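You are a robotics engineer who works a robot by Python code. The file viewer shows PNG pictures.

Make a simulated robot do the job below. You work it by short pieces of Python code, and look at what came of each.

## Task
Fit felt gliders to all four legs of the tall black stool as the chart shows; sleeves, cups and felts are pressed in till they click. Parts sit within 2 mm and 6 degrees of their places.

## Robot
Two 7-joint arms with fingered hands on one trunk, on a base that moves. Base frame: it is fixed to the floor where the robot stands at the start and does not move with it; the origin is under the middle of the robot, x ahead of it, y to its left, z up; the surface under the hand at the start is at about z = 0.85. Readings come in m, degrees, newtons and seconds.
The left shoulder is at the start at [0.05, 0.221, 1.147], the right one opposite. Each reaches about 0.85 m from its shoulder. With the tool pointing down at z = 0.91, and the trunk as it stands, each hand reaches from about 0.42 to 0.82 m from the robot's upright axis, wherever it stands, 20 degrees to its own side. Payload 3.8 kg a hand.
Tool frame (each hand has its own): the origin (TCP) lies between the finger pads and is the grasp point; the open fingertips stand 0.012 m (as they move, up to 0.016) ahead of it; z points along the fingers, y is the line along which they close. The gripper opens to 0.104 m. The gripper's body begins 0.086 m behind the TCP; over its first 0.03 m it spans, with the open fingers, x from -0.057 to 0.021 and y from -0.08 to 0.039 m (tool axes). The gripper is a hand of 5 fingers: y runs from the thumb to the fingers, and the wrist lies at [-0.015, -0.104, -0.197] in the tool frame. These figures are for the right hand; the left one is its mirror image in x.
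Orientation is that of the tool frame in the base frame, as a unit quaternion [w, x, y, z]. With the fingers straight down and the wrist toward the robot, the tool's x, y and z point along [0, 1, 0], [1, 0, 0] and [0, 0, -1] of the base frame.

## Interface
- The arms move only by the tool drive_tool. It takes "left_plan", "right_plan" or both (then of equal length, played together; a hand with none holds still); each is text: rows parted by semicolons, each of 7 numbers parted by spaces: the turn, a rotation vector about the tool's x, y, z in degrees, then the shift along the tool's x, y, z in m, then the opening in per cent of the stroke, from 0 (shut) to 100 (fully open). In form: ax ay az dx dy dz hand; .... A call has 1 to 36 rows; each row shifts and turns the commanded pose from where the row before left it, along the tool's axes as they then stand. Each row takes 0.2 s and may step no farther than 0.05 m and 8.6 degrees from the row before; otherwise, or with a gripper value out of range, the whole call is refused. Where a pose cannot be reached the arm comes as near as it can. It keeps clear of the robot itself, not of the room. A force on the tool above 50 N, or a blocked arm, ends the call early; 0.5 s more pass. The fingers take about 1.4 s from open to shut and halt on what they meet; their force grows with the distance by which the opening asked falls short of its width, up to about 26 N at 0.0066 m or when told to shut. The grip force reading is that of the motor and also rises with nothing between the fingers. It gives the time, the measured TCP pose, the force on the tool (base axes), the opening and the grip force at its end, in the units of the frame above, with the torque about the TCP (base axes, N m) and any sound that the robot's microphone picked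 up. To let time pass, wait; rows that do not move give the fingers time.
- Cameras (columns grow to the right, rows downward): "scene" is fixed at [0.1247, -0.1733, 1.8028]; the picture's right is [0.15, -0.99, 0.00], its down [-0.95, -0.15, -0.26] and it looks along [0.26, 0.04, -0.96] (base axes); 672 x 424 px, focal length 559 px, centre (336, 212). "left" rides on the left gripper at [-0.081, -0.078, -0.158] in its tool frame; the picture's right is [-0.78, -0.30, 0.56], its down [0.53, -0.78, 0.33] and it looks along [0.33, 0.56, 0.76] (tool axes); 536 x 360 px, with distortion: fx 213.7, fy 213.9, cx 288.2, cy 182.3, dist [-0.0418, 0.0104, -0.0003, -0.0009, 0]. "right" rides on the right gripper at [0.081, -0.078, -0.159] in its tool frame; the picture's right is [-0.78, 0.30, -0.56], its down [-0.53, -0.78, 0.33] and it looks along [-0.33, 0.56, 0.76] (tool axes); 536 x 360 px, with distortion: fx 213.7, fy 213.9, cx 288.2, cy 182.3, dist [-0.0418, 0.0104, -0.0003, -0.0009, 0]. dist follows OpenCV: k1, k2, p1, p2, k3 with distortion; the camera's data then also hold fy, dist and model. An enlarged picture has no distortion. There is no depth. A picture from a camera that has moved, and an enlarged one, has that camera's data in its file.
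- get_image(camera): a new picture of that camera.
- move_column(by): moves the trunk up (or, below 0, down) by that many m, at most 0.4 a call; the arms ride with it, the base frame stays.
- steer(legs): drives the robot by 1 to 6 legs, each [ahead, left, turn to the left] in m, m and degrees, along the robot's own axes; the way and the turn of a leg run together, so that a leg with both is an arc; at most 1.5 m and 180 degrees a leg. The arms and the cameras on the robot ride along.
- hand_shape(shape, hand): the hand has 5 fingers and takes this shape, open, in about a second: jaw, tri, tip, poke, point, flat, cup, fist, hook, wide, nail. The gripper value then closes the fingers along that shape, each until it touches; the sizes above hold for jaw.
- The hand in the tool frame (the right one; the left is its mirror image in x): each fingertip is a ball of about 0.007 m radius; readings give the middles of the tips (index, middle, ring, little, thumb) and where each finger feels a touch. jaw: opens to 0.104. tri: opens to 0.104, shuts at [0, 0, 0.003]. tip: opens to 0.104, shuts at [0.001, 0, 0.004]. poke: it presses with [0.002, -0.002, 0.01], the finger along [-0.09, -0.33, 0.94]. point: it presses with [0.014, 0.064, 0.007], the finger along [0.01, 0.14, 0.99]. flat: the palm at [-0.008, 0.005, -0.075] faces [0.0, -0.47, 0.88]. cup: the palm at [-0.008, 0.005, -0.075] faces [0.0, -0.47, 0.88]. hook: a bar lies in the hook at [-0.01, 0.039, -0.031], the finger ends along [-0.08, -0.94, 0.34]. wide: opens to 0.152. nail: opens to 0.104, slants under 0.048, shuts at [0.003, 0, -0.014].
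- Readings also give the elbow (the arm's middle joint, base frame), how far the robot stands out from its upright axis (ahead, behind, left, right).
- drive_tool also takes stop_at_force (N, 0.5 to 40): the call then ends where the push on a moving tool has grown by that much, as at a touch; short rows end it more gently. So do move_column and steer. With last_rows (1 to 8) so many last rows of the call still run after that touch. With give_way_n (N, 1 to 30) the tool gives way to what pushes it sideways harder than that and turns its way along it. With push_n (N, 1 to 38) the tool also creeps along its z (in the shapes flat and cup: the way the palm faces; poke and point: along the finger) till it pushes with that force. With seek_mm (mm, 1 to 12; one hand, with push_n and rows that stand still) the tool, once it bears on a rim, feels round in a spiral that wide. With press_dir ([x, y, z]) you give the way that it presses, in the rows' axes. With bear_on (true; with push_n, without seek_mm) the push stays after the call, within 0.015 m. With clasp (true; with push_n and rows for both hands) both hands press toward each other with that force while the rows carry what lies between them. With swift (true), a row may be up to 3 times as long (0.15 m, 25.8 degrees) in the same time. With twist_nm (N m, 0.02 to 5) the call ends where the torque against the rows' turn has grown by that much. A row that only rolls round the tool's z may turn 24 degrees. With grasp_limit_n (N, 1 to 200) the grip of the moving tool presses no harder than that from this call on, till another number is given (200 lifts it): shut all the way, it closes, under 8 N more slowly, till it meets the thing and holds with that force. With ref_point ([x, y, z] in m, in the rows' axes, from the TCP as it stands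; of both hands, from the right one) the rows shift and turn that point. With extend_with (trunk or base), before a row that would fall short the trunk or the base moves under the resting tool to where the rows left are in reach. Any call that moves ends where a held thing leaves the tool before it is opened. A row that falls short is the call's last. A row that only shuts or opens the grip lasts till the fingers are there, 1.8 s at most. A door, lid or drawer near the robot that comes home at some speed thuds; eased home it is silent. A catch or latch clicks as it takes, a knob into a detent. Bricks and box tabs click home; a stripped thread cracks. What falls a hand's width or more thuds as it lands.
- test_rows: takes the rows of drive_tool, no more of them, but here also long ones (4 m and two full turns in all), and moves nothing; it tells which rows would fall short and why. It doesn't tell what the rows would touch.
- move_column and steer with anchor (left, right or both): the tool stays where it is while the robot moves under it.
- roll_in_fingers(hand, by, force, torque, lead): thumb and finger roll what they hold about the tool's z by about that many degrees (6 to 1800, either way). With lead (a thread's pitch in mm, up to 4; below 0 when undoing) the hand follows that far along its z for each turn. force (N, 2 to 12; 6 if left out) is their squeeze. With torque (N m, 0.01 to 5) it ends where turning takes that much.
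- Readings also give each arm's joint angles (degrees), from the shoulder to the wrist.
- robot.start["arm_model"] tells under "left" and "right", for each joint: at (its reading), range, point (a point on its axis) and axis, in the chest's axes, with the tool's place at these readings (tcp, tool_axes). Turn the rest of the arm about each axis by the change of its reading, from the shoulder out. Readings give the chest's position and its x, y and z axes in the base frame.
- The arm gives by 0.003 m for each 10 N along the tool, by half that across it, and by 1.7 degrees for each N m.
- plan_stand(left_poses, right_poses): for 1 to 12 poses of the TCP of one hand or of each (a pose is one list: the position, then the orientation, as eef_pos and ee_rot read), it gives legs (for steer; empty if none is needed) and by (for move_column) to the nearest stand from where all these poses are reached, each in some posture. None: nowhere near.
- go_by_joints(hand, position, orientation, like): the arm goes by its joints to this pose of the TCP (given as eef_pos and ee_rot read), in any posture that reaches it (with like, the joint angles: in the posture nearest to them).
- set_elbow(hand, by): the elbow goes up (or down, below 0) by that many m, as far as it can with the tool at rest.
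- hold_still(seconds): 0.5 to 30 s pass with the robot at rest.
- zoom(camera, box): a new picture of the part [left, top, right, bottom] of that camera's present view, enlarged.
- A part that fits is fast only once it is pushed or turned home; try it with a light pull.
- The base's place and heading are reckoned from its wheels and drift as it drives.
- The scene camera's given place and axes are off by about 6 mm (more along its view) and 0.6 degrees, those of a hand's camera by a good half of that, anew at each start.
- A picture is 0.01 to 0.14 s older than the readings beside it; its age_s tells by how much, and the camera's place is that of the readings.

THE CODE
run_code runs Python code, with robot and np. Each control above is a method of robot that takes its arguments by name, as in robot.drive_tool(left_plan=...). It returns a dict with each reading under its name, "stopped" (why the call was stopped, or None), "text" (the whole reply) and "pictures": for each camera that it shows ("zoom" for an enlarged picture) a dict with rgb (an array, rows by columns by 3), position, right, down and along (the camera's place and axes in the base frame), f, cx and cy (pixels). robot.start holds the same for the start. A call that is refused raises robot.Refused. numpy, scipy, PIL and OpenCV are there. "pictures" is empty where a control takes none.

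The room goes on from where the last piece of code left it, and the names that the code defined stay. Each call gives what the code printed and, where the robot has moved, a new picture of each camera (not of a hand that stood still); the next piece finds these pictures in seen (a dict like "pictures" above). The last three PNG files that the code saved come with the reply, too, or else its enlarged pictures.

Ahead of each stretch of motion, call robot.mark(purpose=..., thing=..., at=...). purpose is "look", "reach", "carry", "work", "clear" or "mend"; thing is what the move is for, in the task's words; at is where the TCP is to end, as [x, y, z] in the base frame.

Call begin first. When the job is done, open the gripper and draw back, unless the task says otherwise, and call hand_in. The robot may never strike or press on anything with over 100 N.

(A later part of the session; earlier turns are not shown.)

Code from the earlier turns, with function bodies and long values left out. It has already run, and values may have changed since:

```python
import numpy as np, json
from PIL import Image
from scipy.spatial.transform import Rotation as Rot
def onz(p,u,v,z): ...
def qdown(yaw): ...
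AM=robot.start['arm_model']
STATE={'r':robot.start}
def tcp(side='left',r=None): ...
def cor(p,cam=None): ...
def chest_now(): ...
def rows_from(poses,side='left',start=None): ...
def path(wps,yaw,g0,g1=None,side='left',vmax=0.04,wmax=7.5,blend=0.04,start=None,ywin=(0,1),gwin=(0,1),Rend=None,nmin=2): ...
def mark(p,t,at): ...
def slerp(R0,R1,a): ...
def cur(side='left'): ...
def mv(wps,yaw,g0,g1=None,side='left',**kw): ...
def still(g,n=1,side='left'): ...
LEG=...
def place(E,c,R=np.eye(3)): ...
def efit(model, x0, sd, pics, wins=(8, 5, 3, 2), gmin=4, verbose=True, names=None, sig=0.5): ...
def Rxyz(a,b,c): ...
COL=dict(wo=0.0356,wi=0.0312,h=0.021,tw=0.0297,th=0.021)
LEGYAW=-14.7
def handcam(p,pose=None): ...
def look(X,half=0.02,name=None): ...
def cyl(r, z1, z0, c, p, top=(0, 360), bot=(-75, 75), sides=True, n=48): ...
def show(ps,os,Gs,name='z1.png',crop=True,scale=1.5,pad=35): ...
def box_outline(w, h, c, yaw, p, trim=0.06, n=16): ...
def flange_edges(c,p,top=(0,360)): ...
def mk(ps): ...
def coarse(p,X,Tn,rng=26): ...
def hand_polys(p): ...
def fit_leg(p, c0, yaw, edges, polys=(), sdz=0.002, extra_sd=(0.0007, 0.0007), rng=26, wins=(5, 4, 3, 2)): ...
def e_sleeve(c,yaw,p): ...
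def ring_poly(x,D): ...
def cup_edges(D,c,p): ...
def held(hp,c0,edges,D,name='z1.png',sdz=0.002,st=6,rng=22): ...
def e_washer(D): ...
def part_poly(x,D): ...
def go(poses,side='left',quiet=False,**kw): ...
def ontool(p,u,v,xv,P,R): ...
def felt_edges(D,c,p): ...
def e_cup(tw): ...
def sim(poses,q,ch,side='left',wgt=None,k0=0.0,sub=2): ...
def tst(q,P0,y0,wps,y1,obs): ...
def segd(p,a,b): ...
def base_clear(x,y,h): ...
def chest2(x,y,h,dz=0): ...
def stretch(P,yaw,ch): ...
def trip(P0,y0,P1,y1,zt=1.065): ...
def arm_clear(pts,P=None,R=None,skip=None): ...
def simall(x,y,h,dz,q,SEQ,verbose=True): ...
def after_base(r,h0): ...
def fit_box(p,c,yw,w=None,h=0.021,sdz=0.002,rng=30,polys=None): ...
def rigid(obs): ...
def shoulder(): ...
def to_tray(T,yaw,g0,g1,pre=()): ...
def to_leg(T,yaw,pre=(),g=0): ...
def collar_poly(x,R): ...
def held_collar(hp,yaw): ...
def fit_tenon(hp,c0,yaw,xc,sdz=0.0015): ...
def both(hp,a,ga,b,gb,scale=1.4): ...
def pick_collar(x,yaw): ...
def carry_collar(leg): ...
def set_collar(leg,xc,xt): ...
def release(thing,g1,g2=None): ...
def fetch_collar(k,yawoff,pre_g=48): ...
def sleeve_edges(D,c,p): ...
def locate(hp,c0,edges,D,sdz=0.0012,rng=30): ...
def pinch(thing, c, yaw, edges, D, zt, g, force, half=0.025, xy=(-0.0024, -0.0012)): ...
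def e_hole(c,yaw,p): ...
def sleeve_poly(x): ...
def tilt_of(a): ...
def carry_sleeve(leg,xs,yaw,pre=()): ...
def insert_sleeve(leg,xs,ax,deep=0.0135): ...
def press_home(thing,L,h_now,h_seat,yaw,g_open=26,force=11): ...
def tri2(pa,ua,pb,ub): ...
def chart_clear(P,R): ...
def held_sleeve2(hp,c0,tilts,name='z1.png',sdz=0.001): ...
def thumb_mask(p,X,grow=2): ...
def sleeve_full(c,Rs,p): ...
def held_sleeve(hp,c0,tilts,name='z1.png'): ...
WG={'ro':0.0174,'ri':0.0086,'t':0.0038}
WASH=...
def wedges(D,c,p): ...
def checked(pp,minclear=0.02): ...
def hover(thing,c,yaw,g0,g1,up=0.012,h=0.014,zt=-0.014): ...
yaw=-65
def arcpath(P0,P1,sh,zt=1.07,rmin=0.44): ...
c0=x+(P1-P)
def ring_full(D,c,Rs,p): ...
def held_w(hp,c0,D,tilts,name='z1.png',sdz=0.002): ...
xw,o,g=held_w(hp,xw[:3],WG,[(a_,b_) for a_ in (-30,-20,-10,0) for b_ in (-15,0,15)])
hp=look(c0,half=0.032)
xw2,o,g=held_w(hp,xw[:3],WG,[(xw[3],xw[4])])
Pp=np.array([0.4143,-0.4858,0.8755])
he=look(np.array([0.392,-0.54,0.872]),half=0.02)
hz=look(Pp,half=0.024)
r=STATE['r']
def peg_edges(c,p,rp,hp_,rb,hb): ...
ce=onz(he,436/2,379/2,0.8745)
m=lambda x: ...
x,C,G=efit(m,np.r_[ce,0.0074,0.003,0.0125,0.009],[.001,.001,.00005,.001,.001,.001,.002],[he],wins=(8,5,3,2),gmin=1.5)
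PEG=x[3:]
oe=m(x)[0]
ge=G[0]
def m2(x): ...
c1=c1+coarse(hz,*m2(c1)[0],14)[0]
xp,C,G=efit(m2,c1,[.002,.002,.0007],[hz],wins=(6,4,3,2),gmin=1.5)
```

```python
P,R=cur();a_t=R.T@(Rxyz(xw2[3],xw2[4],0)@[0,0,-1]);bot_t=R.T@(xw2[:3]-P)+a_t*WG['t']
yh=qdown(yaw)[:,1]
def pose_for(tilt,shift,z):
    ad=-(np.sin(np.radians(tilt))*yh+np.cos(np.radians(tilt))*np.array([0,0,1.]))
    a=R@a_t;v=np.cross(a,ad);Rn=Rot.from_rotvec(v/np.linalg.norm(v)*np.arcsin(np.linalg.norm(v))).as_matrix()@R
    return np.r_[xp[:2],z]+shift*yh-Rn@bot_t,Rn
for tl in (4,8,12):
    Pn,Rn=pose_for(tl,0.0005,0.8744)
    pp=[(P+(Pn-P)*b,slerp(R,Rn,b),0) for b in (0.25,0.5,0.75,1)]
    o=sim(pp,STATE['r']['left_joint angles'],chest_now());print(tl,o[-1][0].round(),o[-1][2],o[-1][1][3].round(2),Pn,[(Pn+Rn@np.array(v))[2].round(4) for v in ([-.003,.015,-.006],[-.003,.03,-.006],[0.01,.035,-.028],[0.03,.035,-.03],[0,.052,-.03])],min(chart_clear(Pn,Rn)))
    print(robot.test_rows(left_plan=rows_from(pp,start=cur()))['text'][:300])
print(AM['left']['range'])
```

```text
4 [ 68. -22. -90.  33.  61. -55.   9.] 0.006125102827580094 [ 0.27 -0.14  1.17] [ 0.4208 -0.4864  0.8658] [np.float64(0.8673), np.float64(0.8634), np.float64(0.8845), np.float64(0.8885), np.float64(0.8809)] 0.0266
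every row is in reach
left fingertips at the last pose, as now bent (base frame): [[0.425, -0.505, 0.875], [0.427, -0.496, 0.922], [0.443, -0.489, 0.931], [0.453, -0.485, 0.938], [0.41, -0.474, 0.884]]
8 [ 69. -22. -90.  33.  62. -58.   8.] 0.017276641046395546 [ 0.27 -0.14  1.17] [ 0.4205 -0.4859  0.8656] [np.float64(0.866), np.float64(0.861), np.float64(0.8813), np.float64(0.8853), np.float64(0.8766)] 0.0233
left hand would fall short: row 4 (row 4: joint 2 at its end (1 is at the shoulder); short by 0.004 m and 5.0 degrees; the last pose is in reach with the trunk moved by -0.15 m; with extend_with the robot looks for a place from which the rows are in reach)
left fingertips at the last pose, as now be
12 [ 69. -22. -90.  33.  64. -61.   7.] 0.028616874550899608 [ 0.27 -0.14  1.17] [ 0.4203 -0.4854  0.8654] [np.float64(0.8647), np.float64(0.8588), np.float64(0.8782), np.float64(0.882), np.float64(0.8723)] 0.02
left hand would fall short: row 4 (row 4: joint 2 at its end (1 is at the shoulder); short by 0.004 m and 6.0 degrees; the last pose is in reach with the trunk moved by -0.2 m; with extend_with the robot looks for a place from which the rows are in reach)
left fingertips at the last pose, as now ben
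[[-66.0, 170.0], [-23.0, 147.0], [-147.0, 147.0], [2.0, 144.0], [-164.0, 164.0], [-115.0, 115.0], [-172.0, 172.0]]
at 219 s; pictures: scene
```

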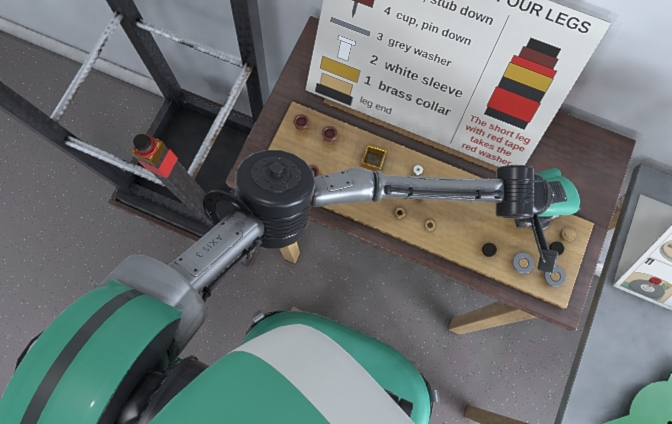

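```python
Pn,Rn=pose_for(3,-0.0006,0.8730);Th=Pn+[0,0,0.008]
mark('mend','grey washer',Pn)
pp=[(P+(Th-P)*b,slerp(R,Rn,b),0) for b in (0.15,0.45,0.8,1)]
r=go(pp,grasp_limit_n=2);top_t=R.T@(xw2[:3]-P)
P,R=cur();hp=look(xp+[0,0,0.005],half=0.028);t0=tilt_of(R@a_t)
xw3,o,g=held_w(hp,P+R@top_t,WG,[t0,(t0[0]+4,t0[1]),(t0[0]-4,t0[1])],sdz=0.001)
Image.fromarray(hp['rgb']).resize((1072,720),Image.LANCZOS).save('z2.png');print(r['left_fingertips'])
```

```text
t=220.7  pos [0.4198, -0.4847, 0.8729] F [0.6 0.3 0.3] w 0.0204 ff 1.4 q [68, -22, -88, 33, 58, -56, 9] elb [ 0.27 -0.15  1.17] res [-0.6  0.9  0.4]
   {'left_touch': [[-2.1, 12.0, -12.6], None, None, None, [-3.5, -14.8, -7.6]]}
  ring good 0.61 top in tool [ -4.3  -6.2 -11. ] axis in tool [-0.083  0.19   0.978] tilt [3.6 0.2] sd [0.6 0.6]
  ring good 0.61 top in tool [ -4.3  -6.3 -11.1] axis in tool [-0.085  0.191  0.978] tilt [3.5 0.3] sd [0.6 0.6]
[[-0.0031, 0.0171, -0.0141], [0.0079, -0.0039, -0.0522], [0.0245, -0.0057, -0.0602], [0.0357, -0.0079, -0.0659], [-0.0033, -0.02, -0.0138]]
at 221 s; pictures: scene, left, z1.png, z2.png
```

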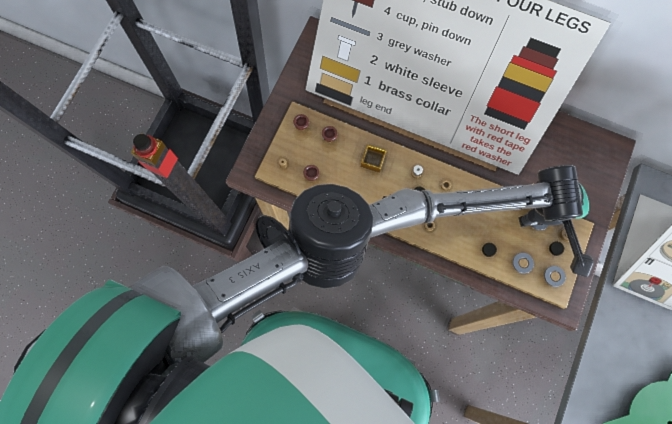

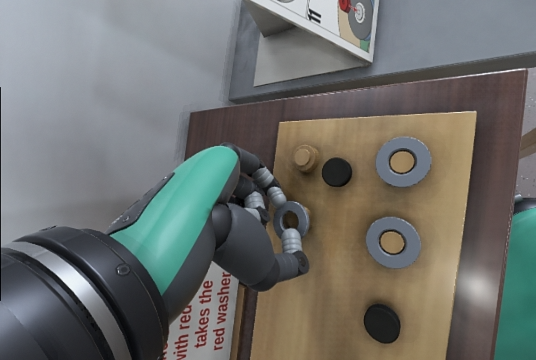

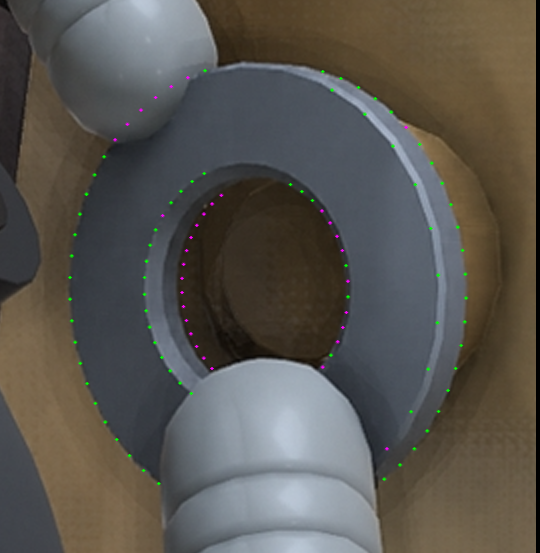

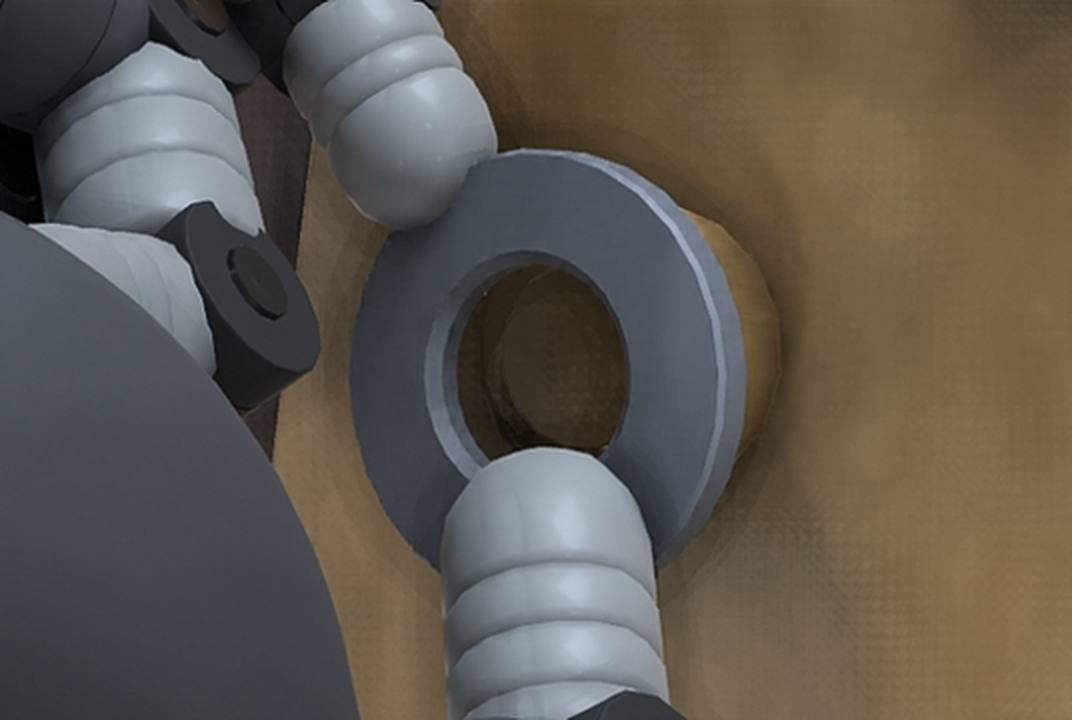

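```python
def m3(x):
    c=xp;return [place(cyl(PEG[0],0,0,c,hp,top=(105,270),bot=None,sides=False,n=90)+cyl(PEG[2],-PEG[1],-PEG[1]-PEG[3],c,hp,top=None,bot=(-45,55),sides=False,n=90),x)]
c1=xp+coarse(hp,*m3(xp)[0],10)[0]
xp2,C,G=efit(m3,c1,[.002,.002,.0007],[hp],wins=(5,4,3,2),gmin=1.0);print(xp2,C)
show([hp],[m3(xp2)[0]],[G[0]],scale=2.5,pad=80)
a3=Rxyz(xw3[3],xw3[4],0)@[0,0,-1];bot=xw3[:3]+a3*WG['t'];print('bottom',bot,'pin-bottom in hand yaw frame',qdown(yaw).T@(xp2-bot)*1e3)
```

```text
fit: n=66 good=52 rms=0.45
[ 0.4144 -0.4854  0.8752] [0.0003 0.0001 0.0005]
bottom [ 0.4138 -0.4844  0.8805] pin-bottom in hand yaw frame [0.0801 1.1764 5.2877]
at 221 s; pictures: z1.png
```

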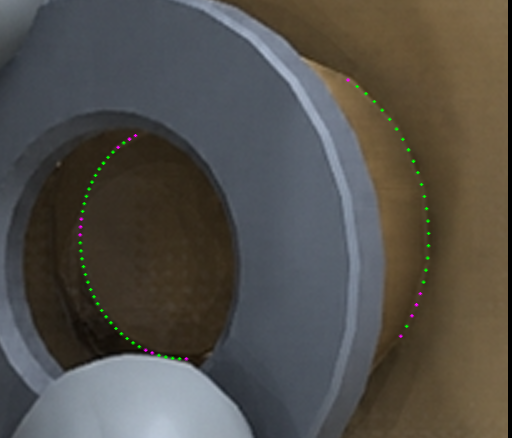

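```python
P,R=cur();T0=P+yh*0.0006
r=go([(T0-[0,0,z],R,0) for z in (0.002,0.0045,0.0065,0.008,0.009)],stop_at_force=1.5)
top_t=R.T@(xw3[:3]-P);P,R=cur()
hp=look(xp+[0,0,0.002],half=0.028);Image.fromarray(hp['rgb']).resize((1072,720),Image.LANCZOS).save('z2.png')
xw4,o,g=held_w(hp,P+R@top_t,WG,[(3.6,0.2),(0,0)],sdz=0.001,name=None);print(xw4,r['left_fingertips'])
```

```text
t=222.5  pos [0.4199, -0.4864, 0.8645] F [-0.3 -0.5  0.9] w 0.0216 ff 1.9 q [69, -24, -94, 30, 65, -53, 9] elb [ 0.27 -0.15  1.18] res [-0.6 -0.5  0.9]
   {'left_touch': [[-1.8, 10.5, -13.0], None, None, None, [-3.2, -14.6, -7.8]]}
  ring good 0.67 top in tool [ -3.9  -6.6 -10.9] axis in tool [-0.076  0.181  0.981] tilt [4.2 0.1] sd [0.6 0.6]
  ring good 0.65 top in tool [ -3.9  -6.6 -11.1] axis in tool [-0.078  0.183  0.98 ] tilt [4.1 0.1] sd [0.6 0.6]
[ 0.4142 -0.4848  0.8755  4.2041  0.055 ] [[-0.0025, 0.0165, -0.0137], [0.0084, -0.0044, -0.0514], [0.0251, -0.0054, -0.0589], [0.0365, -0.008, -0.0651], [-0.0018, -0.0208, -0.0147]]
at 222 s; pictures: scene, left, z2.png
```

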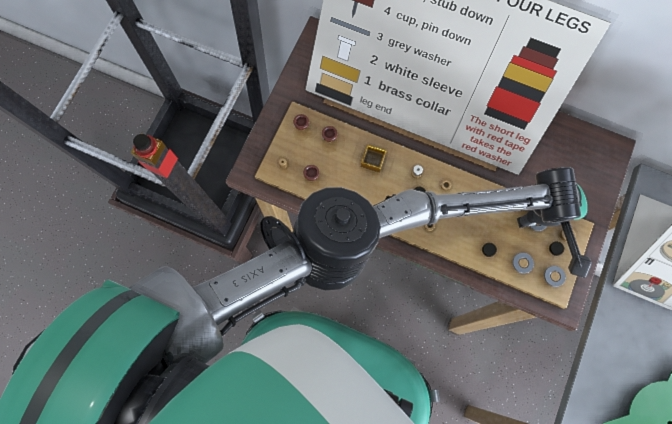

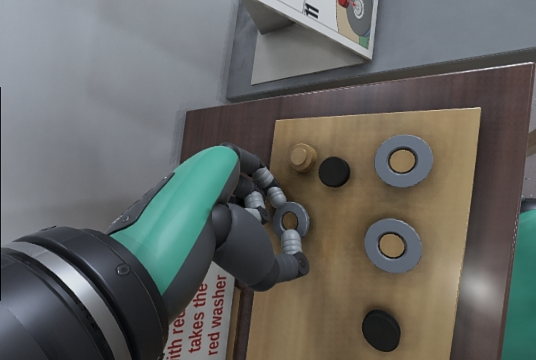

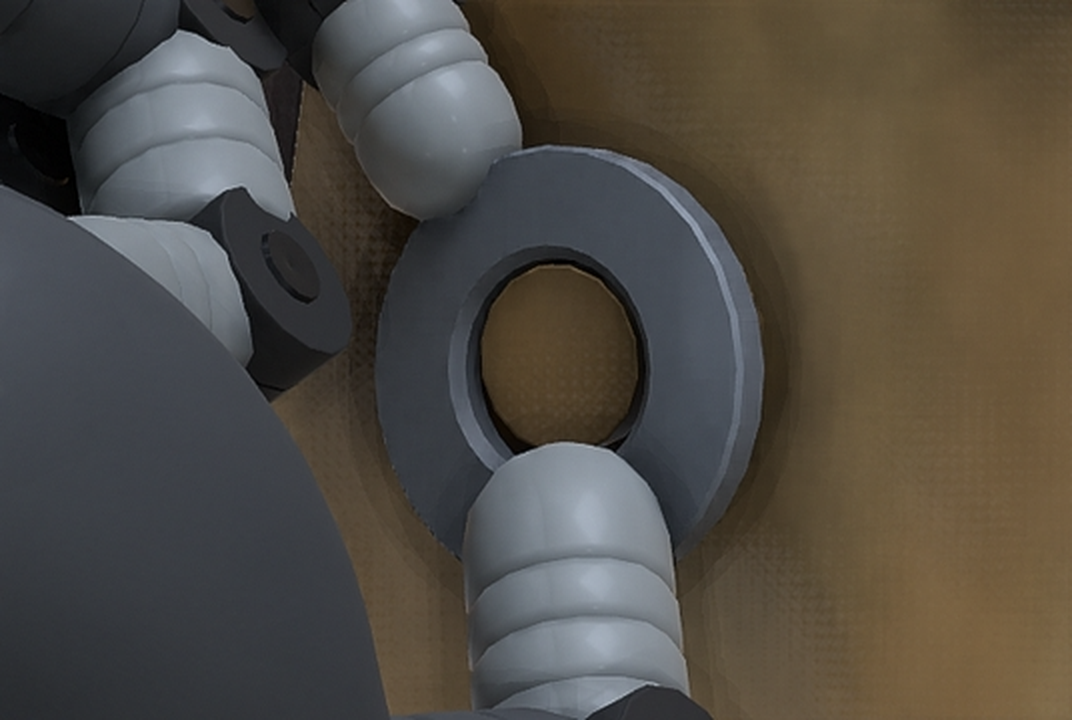

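```python
P,R=cur();P=np.r_[P[:2],P[2]+0.0003]
r=go([(P-yh*s_,R,g_) for s_,g_ in [(0.001,26),(0.002,31),(0.0035,36),(0.005,42),(0.005,43)]])
hp=look(xp+[0,0,0.002],half=0.032);Image.fromarray(hp['rgb']).resize((1072,720),Image.LANCZOS).save('z2.png');print(r['left_fingertips'])
```

```text
t=223.9  pos [0.4186, -0.482, 0.8646] F [-0.6  0.7  0.1] w 0.0442 ff 0.0 q [70, -21, -95, 34, 64, -54, 11] elb [ 0.27 -0.14  1.17] res [ 0.3 -0.5  0.6]
[[-0.0009, 0.0293, -0.0142], [0.0076, -0.0037, -0.0474], [0.0249, -0.0072, -0.0554], [0.0357, -0.0085, -0.0618], [-0.0012, -0.03, -0.0144]]
at 224 s; pictures: scene, left, z2.png
```

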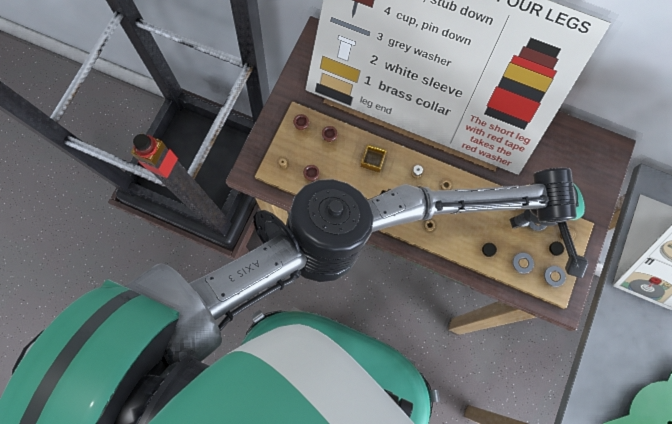

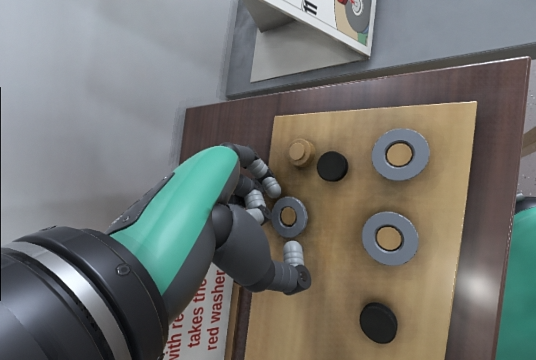

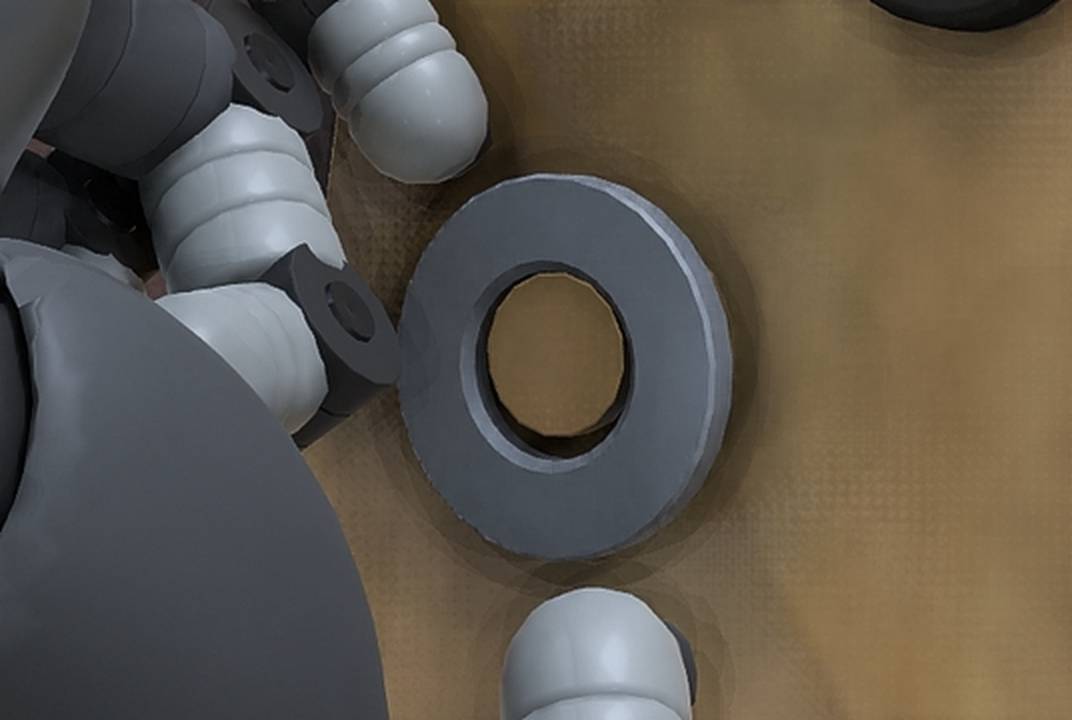

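```python
x,o,g=locate(hp,np.array([0.414,-0.485,0.876]),wedges,WG,sdz=0.0006)
P,R=cur();Rn=qdown(yaw);want=np.array([-0.0024,-0.0012,-0.0155]);Tg=x-Rn@want
mark('mend','grey washer',Tg)
r=go([(P+(Tg-P)*b+[0,0,0.002*np.sin(np.pi*b)],slerp(R,Rn,b),46) for b in (0.2,0.55,0.85,1)])
hp=look(x,half=0.032);x,o,gd=locate(hp,x,wedges,WG,sdz=0.0008,rng=14);P,R=cur();e=R.T@(x-P)-want;print('off',e*1e3,r['left_fingertips'])
show([hp],[o],[gd],scale=1.5,pad=90)
```

```text
part at [ 0.4135 -0.4847  0.8755] sd [0.21 0.06 0.33] coarse [-0.8  0.2  0. ] 4.8 good 71/76
t=225.0  pos [0.4161, -0.4848, 0.861] F [-0.1  0.2 -0.2] w 0.0484 ff 0.0 q [65, -6, -91, 56, 53, -42, 22] elb [ 0.31 -0.07  1.14] res [-0.1 -0.1  1. ]
  part at [ 0.414  -0.4847  0.8751] sd [0.25 0.12 0.37] coarse [ 0.2 -0.   0. ] 2.7 good 65/67
off [0.4362 0.2714 0.5497] [[-0.0008, 0.0317, -0.0137], [0.0076, -0.0037, -0.0474], [0.0249, -0.0072, -0.0554], [0.0357, -0.0085, -0.0618], [-0.0008, -0.0315, -0.0143]]
at 225 s; pictures: scene, left, z1.png
```

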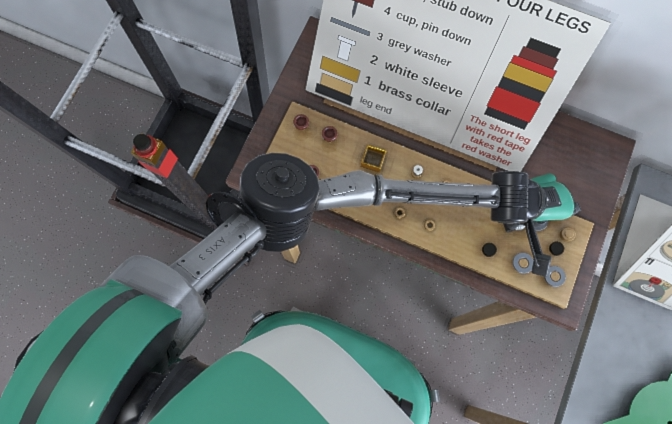

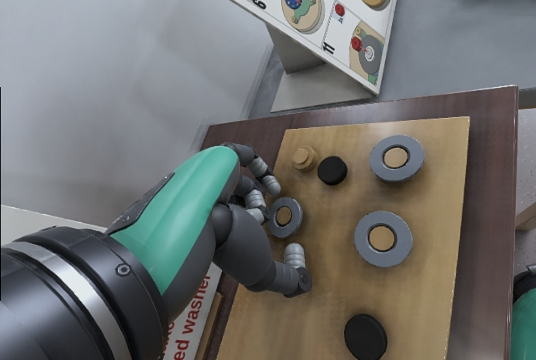

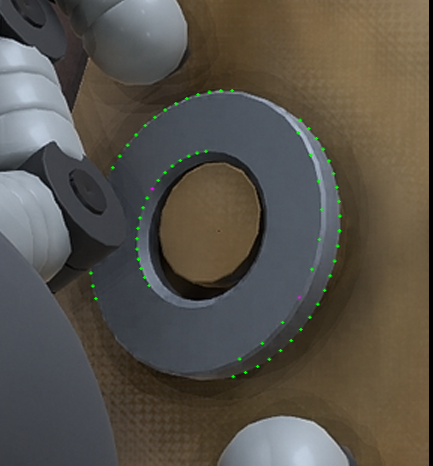

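```python
P,R=cur();r=go([(P-[0,0,0.0004],R,0)],grasp_limit_n=2)
t=r.get('left_touch');assert t and t[0] and t[4] and r['left_finger_force']>1.0
P,R=cur();mark('carry','grey washer',LEG['B']+[0,0,-0.01])
r=go([(P+[0,0,z],R,0) for z in (0.005,0.012,0.02)])
P1,R1=cur();c0=x+(P1-P);hp=look(c0,half=0.032)
xw,o,g=held_w(hp,c0,WG,[(0,0),(-8,0),(8,0),(0,8),(0,-8)],sdz=0.001);print(r['left_fingertips'])
```

```text
t=226.7  pos [0.4162, -0.4845, 0.8603] F [ 0.9 -1.3 -0.1] w 0.0293 ff 1.7 q [65, -6, -91, 56, 53, -42, 22] elb [ 0.3  -0.08  1.14] res [0.1 0.2 0.5]
   {'left_touch': [[-2.3, 16.2, -13.1], None, None, None, [-2.5, -16.6, -15.9]]}
t=227.8  pos [0.4164, -0.4845, 0.8806] F [ 0.3 -0.4  0.4] w 0.0295 ff 2.3 q [66, -5, -90, 60, 53, -44, 23] elb [ 0.31 -0.07  1.15] res [0.2 0.2 0.8]
   {'left_touch': [[-2.1, 14.4, -14.4], None, None, None, [-1.6, -16.9, -15.7]]}
  ring good 0.68 top in tool [ -1.7  -2.  -14.7] axis in tool [ 0.023 -0.013  1.   ] tilt [ 1.2 -0.9] sd [0.7 0.6]
  ring good 0.64 top in tool [ -1.8  -2.  -14.8] axis in tool [ 0.023 -0.009  1.   ] tilt [ 1.  -0.9] sd [0.7 0.6]
[[-0.0022, 0.0212, -0.0145], [0.0078, -0.0042, -0.0513], [0.0259, -0.0063, -0.0589], [0.035, -0.0074, -0.0634], [-0.0021, -0.0245, -0.0145]]
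at 228 s; pictures: scene, left, z1.png
```

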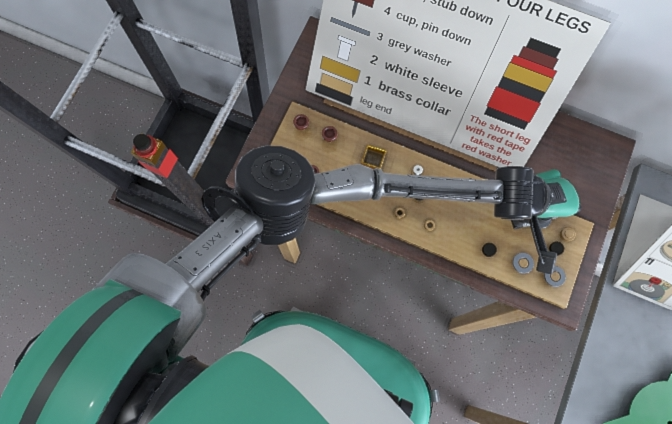

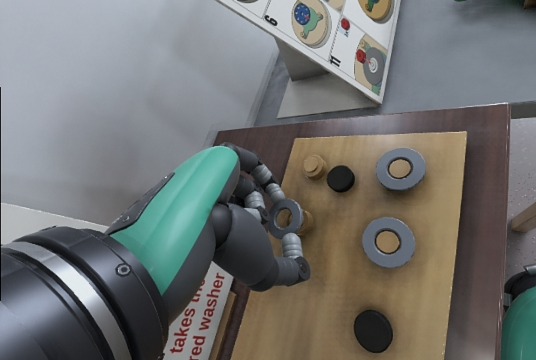

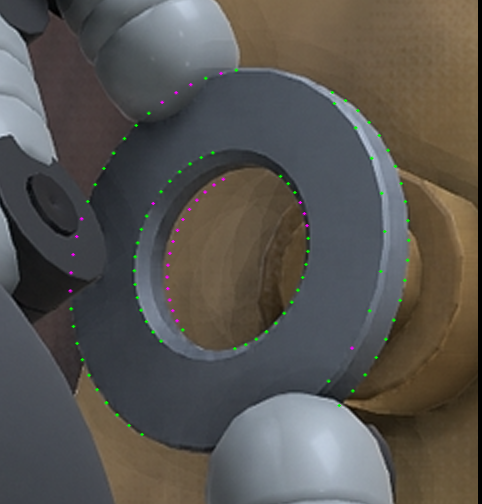

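```python
def ring_full(D,c,Rs,p):
    q=dict(p);q['position']=c+Rs.T@(p['position']-c);return wedges(D,c,q)+cyl(D['ri'],0,-D['t']+0.001,c,q,top=None,bot=(120,240),sides=False)+cyl(D['ri'],-0.001,0,c,q,top=(-70,70),bot=None,sides=False)
def carry_part(thing,leg,x,htop,hseat,yaw):
    P,R=cur();top_t=R.T@(x[:3]-P);Rn=qdown(yaw);L=LEG[leg];Tg=L+[0,0,htop]-Rn@top_t
    mark('carry',thing,Tg-[0,0,htop-hseat]);w=arcpath(np.r_[P[:2],0.9],Tg,shoulder())
    if P[2]>0.94: w[0][2]=0.99
    r=go(checked(path(w,yaw,0,start=cur(),blend=0.07,vmax=0.04,ywin=(0.1,0.92))))
    P,R=cur();return P+R@top_t
c0=carry_part('grey washer','B',xw,0.0054+0.028+0.0038,0.004,-14.7)
hp=look(LEG['B']+[0,0,0.018],half=0.045)
xw,o,g=held_w(hp,c0,WG,[(0,0),(-6,0),(6,0),(0,6),(0,-6)],sdz=0.0006,name=None)
ax,xl,ol,gl=fit_leg(hp,LEG['B'],LEGYAW,e_sleeve,[ring_poly(xw,WG)]);both(hp,o,g,ol,gl,scale=1.6);print((ax-xw[:3])*1e3)
```

```text
plan: 22 rows, clear 0.025 B12, chart 0.023, err 0.0003, end elbow [0.31 0.22 1.23]
t=232.6  pos [0.7259, 0.0799, 1.0209] F [ 0.5 -0.4  0.5] w 0.0295 ff 2.4 q [76, 55, -73, 63, 75, -52, 9] elb [0.31 0.21 1.23] res [ 1.4  0.7 -0.2]
   {'left_touch': [[-2.5, 15.0, -14.0], None, None, None, [-1.9, -16.8, -15.5]]}
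  ring good 0.78 top in tool [ -1.7  -2.1 -14.8] axis in tool [ 0.006 -0.008  1.   ] tilt [0.4 0.4] sd [0.7 0.6]
  ring good 0.78 top in tool [ -1.7  -2.  -14.7] axis in tool [ 0.01  -0.013  1.   ] tilt [0.7 0.6] sd [0.7 0.6]
  fit: n=103 good=88 rms=0.24
  leg axis [0.7222 0.0784 0.9986] yaw -14.5 outline off [-0.3 -0.2] sd [0.33 0.19 0.78] coarse [-0.   0.4  0. ] 6.1
[ -0.8634   0.0201 -37.0853]
at 233 s; pictures: scene, left, z1.png
```

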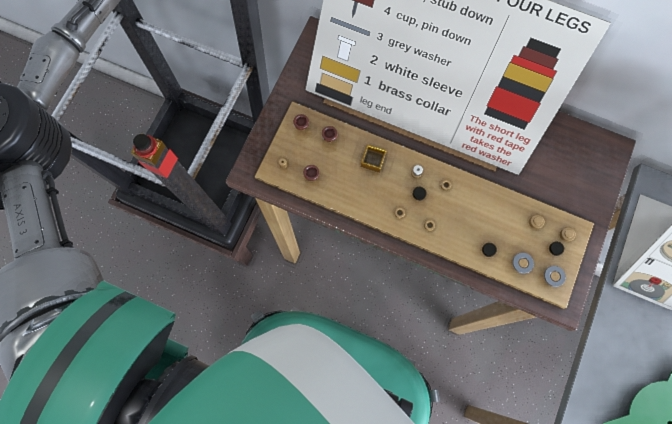

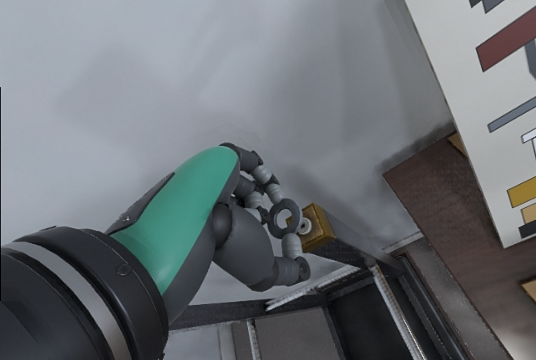

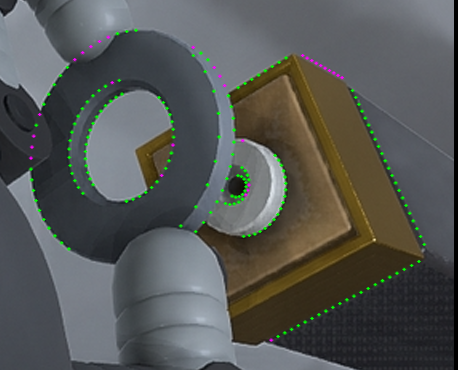

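```python
print(COL)
def set_washer(leg,xw,ax):
    P,R=cur();T0=P+(ax+[0,0,WG['t']]-xw[:3]);LEG[leg]=ax.copy();mark('carry','grey washer',T0)
    r=go([(T0+[0,0,z],R,0) for z in (0.024,0.016,0.011,0.008,0.006,0.004,0.002,0.0005)],stop_at_force=1.6);gap=tcp()[0][2]-T0[2];print('  above seat %.1f mm'%(gap*1e3))
    top_t=R.T@(xw[:3]-P);P,R=cur();hp=look(LEG[leg]+[0,0,0.004],half=0.03)
    x,o,g=held_w(hp,P+R@top_t,WG,[(0,0),(-6,0),(6,0),(0,6),(0,-6)],sdz=0.0008,name=None);print('  washer top from leg end',(x[:3]-ax)*1e3)
    Image.fromarray(hp['rgb']).resize((804,540),Image.LANCZOS).save('z1.png');return x
x=set_washer('B',xw,ax)
```

```text
{'wo': 0.0356, 'wi': 0.0312, 'h': 0.021, 'tw': 0.0297, 'th': 0.021}
t=234.9 STOP stopped in row 8 (left hand): the force on the tool changed  pos [0.7238, 0.0797, 0.9916] F [0.6 0.2 1. ] w 0.0297 ff 2.0 q [73, 54, -73, 62, 74, -49, 8] elb [0.31 0.21 1.22] res [-0.8  0.1  3.5]
   {'left_touch': [[-2.9, 15.3, -11.8], None, None, None, [-2.2, -16.9, -14.3]]}
  above seat 4.0 mm
  ring good 0.78 top in tool [ -1.8  -2.3 -15.1] axis in tool [0.009 0.002 1.   ] tilt [ 0.5 -0.3] sd [0.6 0.5]
  ring good 0.78 top in tool [ -1.8  -2.2 -15. ] axis in tool [ 0.015 -0.001  1.   ] tilt [ 0.8 -0.2] sd [0.6 0.5]
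  washer top from leg end [-0.5359  0.0311  8.0417]
at 235 s; pictures: scene, left, z1.png
```

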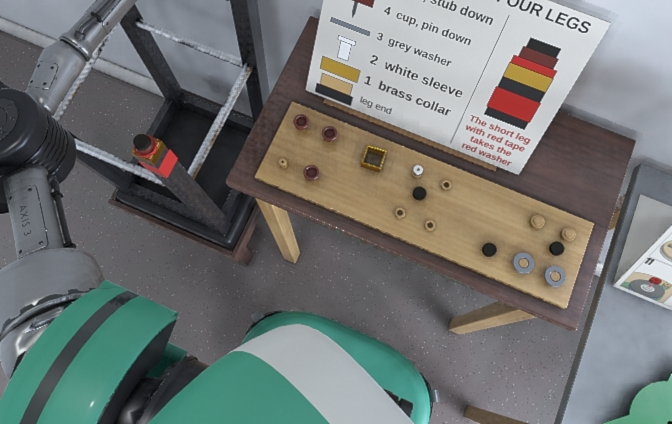

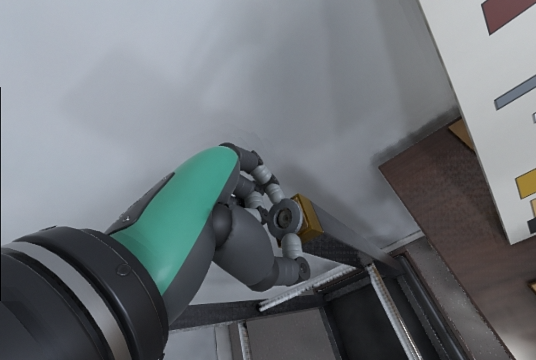

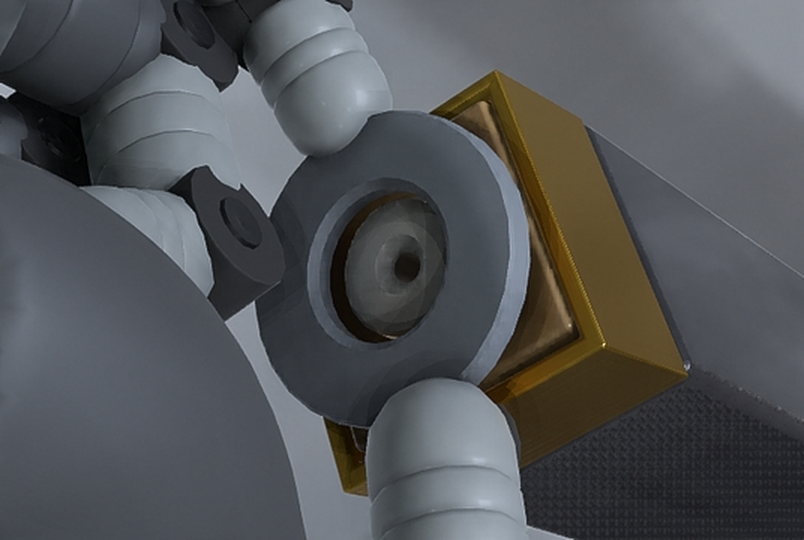

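```python
P,R=cur();mark('clear','grey washer',P+[0,0,0.03])
r=go([(P+[0,0,0.0005],R,38),(P+[0,0,0.001],R,44)],quiet=True)
hp=look(LEG['B']+[0,0,0.004],half=0.03);x,o,g=held_w(hp,LEG['B']+[0,0,0.0038],WG,[(0,0)],sdz=0.002);print((x[:3]-LEG['B'])*1e3,r.get('left_touch'))
```

```text
ring good 0.75 top in tool [ -2.1  -2.4 -10.5] axis in tool [0.006 0.001 1.   ] tilt [ 0.3 -0.2] sd [0.5 0.5]
[-0.7635 -0.1351  4.0901] None
at 236 s; pictures: scene, left, z1.png
```

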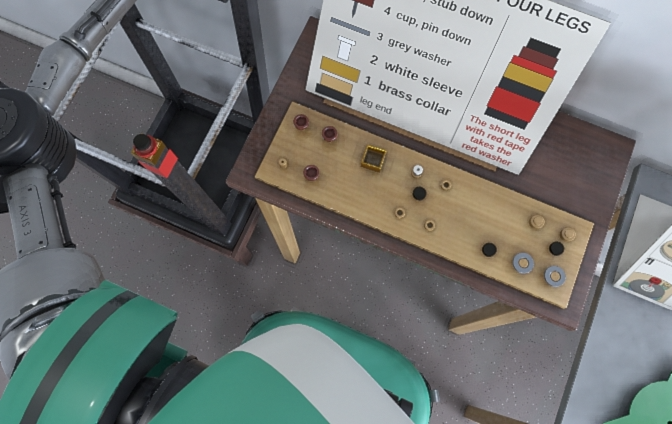

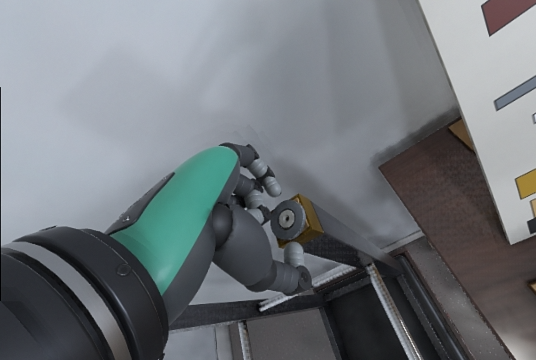

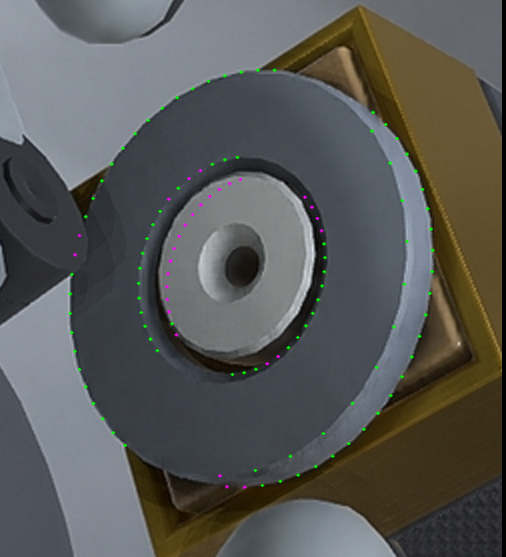

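```python
E=cyl(0.0075,0,0,x[:3],hp,bot=None,sides=False)+cyl(0.0033,0,0,x[:3],hp,bot=None,sides=False,n=24)
xf,C,G=efit(lambda y:[place(E,y)],LEG['B']+[0,0,0.004],[.0003,.0003,.002],[hp],wins=(6,4,2),gmin=2.5);print('flange top',(xf-LEG['B'])*1e3)
for k in ('w2','w3'): WASH[k]=WASH[k]+np.array([-0.0008,0.0016,0.0014])
c=WASH['w3'];yaw=-70
r=hover('grey washer',c,yaw,44,46,up=0.014)
hp=look(c,half=0.032);x,o,g=locate(hp,c,wedges,WG);show([hp],[o],[g],scale=1.5,pad=60)
```

```text
fit: n=72 good=64 rms=0.29
flange top [ 0.1162 -0.1628  3.4547]
  plan: 24 rows, clear 0.043 B12, chart 0.025, err 0.0002, end elbow [ 0.3  -0.09  1.15]
t=241.7  pos [0.3237, -0.5216, 0.8907] F [-0.1 -0.2  0.1] w 0.0477 ff 0.2 q [66, -10, -94, 67, 47, -48, 33] elb [ 0.3  -0.09  1.15] res [-0.9 -2.1  1.3]
  part at [ 0.3219 -0.519   0.8748] sd [0.22 0.11 0.38] coarse [-0.4  0.4  0. ] 6.8 good 77/81
at 242 s; pictures: scene, left, z1.png
```

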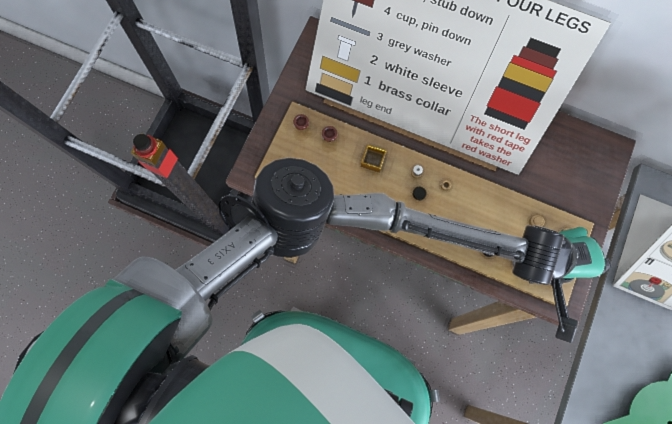

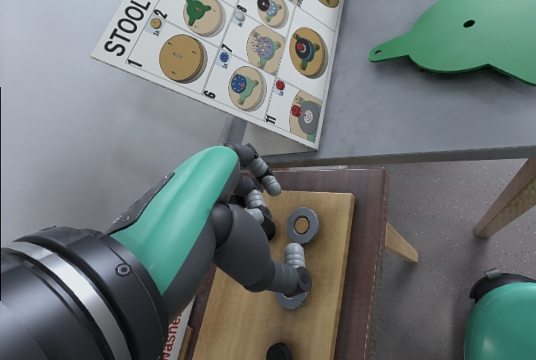

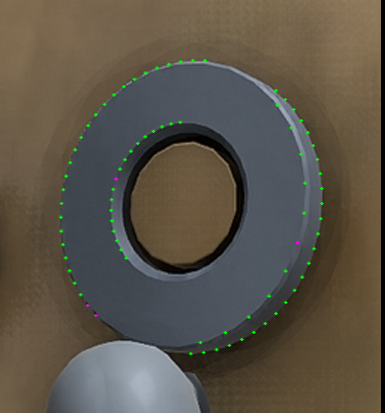

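```python
a=cor(seen['scene'],'scene');b=handcam(dict(seen['left'],cam='left'),cur())
for ua,ub in [((614,285),(318,150)),((653,194),(91,57))]: print(tri2(a,ua,b,ub))
P,R=cur();print('knuckles',P+R@np.array([0,0.065,-0.04]),P+R@np.array([0.055,0.045,-0.06]))
def pinch_w(x,yaw):
    Rn=qdown(yaw);want=np.array([-0.002,-0.0012,-0.0153]);Tg=x-Rn@want;mark('reach','grey washer',Tg)
    r=go(mv([Tg+[0,0,0.012],Tg],yaw,46,46,vmax=0.012,blend=0.008),quiet=True);assert not r.get('left_touch'),r.get('left_touch')
    hp=look(x,half=0.032);x,o,gd=locate(hp,x,wedges,WG,sdz=0.0008,rng=14);P,R=cur();e=R.T@(x-P)-want;print('  off',(e*1e3).round(1));assert gd.mean()>0.7
    if np.abs(e[[0,1]]).max()>0.0012 or abs(e[2])>0.0004: go([(P+R@e,R,46)],quiet=True)
    r=go(still(0),grasp_limit_n=2);t=r.get('left_touch');assert t and t[0] and t[4] and r['left_finger_force']>1.0
    return x
def lift_w(x,leg):
    P,R=cur();mark('carry','grey washer',LEG[leg]+[0,0,-0.01])
    r=go([(P+[0,0,z],R,0) for z in (0.005,0.012,0.02)])
    P1,R1=cur();c0=x+(P1-P);hp=look(c0,half=0.032)
    return held_w(hp,c0,WG,[(0,0),(-8,0),(8,0),(0,8),(0,-8)],sdz=0.001)[0]
```

```text
(array([ 0.3441, -0.6668,  0.7698]), np.float64(0.0011553198743284312))
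(array([ 0.4147, -0.6091,  1.0415]), np.float64(0.04391040353320576))
knuckles [ 0.3463 -0.5819  0.9305] [ 0.3912 -0.5443  0.9504]
at 242 s; pictures: none, as the robot has not moved
```

```python
x=pinch_w(x,yaw);xw=lift_w(x,'C')
```

```text
part at [ 0.3219 -0.5192  0.875 ] sd [0.23 0.13 0.36] coarse [ 0.2 -0.2  0. ] 2.8 good 65/68
  off [-0.7 -0.1  0.1]
t=244.0  pos [0.3259, -0.5193, 0.8602] F [ 0.12 -0.02  0.12] w 0.0312 ff 2.3 q [61, -11, -92, 63, 43, -46, 30] elb [ 0.29 -0.09  1.13] res [1.  0.2 0.4]
   {'left_touch': [[-0.8, 16.1, -14.1], None, None, None, [-2.8, -16.6, -16.7]]}
t=245.1  pos [0.3241, -0.518, 0.8815] F [-0.3 -0.4  0.1] w 0.0292 ff 2.1 q [62, -10, -91, 66, 44, -49, 31] elb [ 0.29 -0.09  1.14] res [-1.1  1.5  1.6]
   {'left_touch': [[-1.6, 16.4, -14.2], None, None, None, [-2.1, -16.8, -14.6]]}
  ring good 0.77 top in tool [ -2.8  -2.3 -14.6] axis in tool [0.029 0.004 1.   ] tilt [ 0.3 -1.6] sd [0.6 0.6]
  ring good 0.75 top in tool [ -2.8  -2.4 -14.7] axis in tool [0.019 0.013 1.   ] tilt [-0.4 -1.2] sd [0.6 0.6]
at 245 s; pictures: scene, left, z1.png
```

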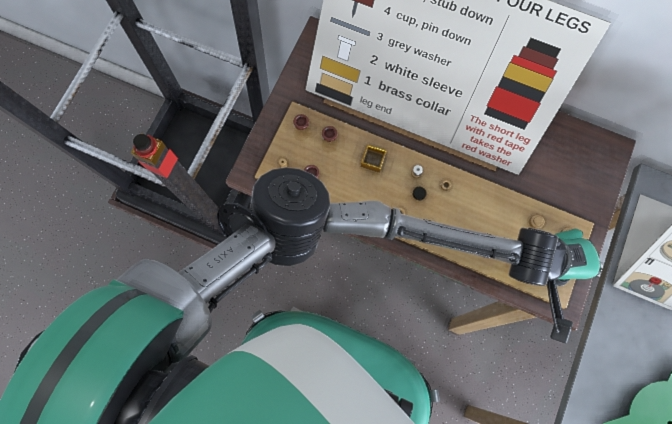

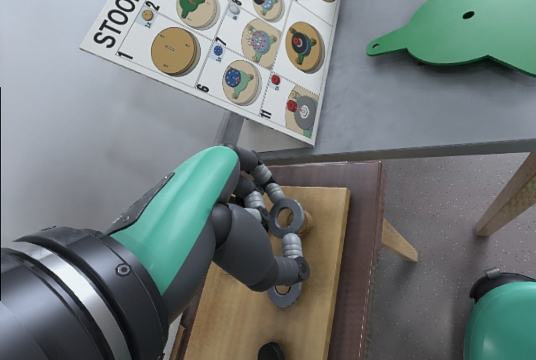

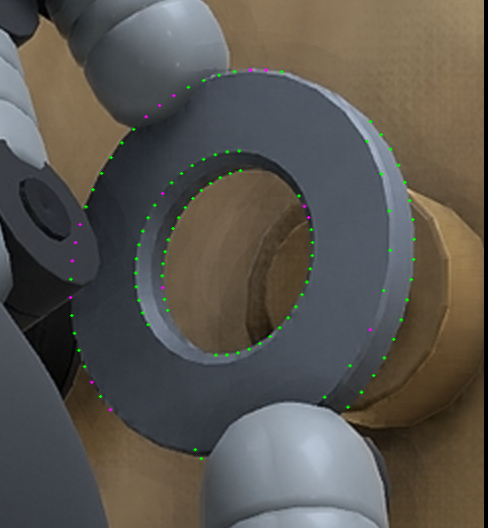

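```python
def e_sleeve(c,yaw,p):
    return box_outline(COL['wo'],0.021,c,yaw,p,n=22),[(X+[0,0,0.0042],T) for X,T in flange_edges(c,p)]
def over_leg_w(leg,xw,yaw):
    c0=carry_part('grey washer',leg,xw,0.036,0.004,yaw)
    hp=look(LEG[leg]+[0,0,0.018],half=0.045)
    xw,o,g=held_w(hp,c0,WG,[(0,0),(-6,0),(6,0),(0,6),(0,-6)],sdz=0.0006,name=None)
    ax,xl,ol,gl=fit_leg(hp,LEG[leg],LEGYAW,e_sleeve,[ring_poly(xw,WG)]);both(hp,o,g,ol,gl,scale=1.6);print('  shift',(ax-xw[:3])*1e3);return xw,ax
xw,ax=over_leg_w('C',xw,0)
```

```text
plan: 32 rows, clear 0.024 C12, chart 0.119, err 0.0003, end elbow [0.1  0.34 1.29]
t=252.0  pos [0.489, 0.4852, 1.0219] F [0.2 0.6 0.1] w 0.0289 ff 2.2 q [78, 105, -92, 67, 120, -45, -35] elb [0.11 0.34 1.28] res [-1.1  1.8  1.7]
   {'left_touch': [[-1.1, 16.1, -14.2], None, None, None, [-1.4, -16.4, -14.3]]}
  ring good 0.80 top in tool [ -2.5  -2.2 -14.5] axis in tool [0.013 0.012 1.   ] tilt [ 0.9 -0.6] sd [0.7 0.7]
  ring good 0.79 top in tool [ -2.5  -2.2 -14.5] axis in tool [0.012 0.013 1.   ] tilt [ 0.8 -0.7] sd [0.7 0.7]
  fit: n=106 good=100 rms=0.29
  leg axis [0.4874 0.4817 0.9988] yaw -14.1 outline off [-0.4  0.2] sd [0.41 0.29 0.96] coarse [-0.6  1.3  0. ] 4.6
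  shift [  0.4105  -0.4158 -37.3645]
at 252 s; pictures: scene, left, z1.png
```

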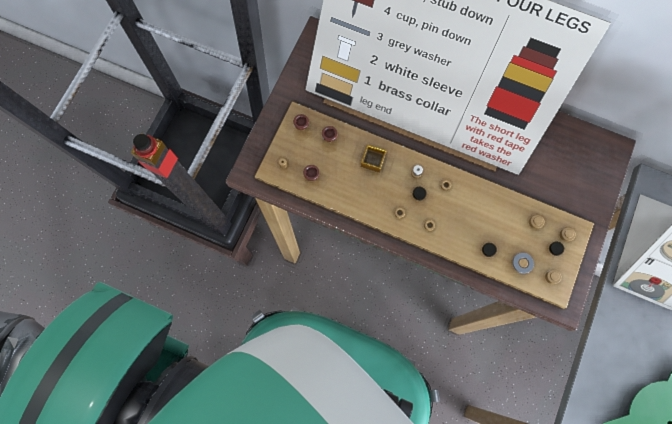

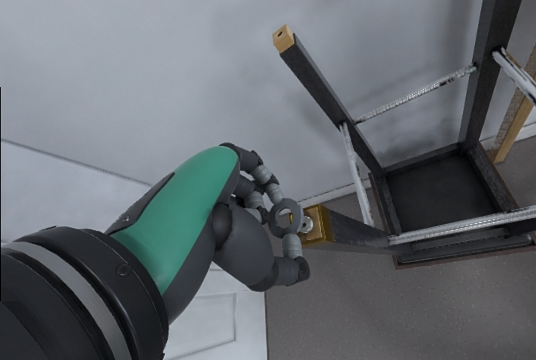

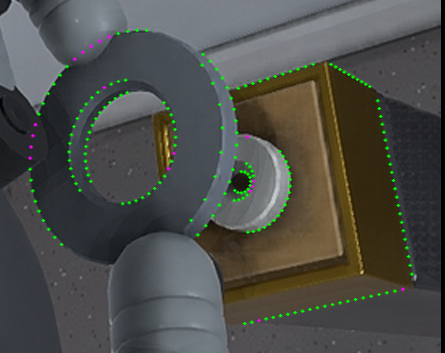

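```python
x=set_washer('C',xw,ax)
```

```text
t=254.3 STOP stopped in row 8 (left hand): the force on the tool changed  pos [0.4896, 0.484, 0.9917] F [ 0.1 -0.5  1. ] w 0.029 ff 2.1 q [78, 103, -97, 66, 124, -41, -38] elb [0.11 0.34 1.28] res [ 0.  -0.3  3.1]
   {'left_touch': [[-1.9, 15.5, -13.0], None, None, None, [-2.1, -17.5, -14.3]]}
  above seat 3.6 mm
  ring good 0.75 top in tool [ -2.4  -2.  -14.6] axis in tool [0.006 0.002 1.   ] tilt [ 0.5 -0. ] sd [0.6 0.5]
  ring good 0.73 top in tool [ -2.4  -2.1 -14.6] axis in tool [ 0.009 -0.002  1.   ] tilt [0.7 0.2] sd [0.6 0.5]
  washer top from leg end [ 0.1562 -0.0074  7.4368]
at 254 s; pictures: scene, left, z1.png
```

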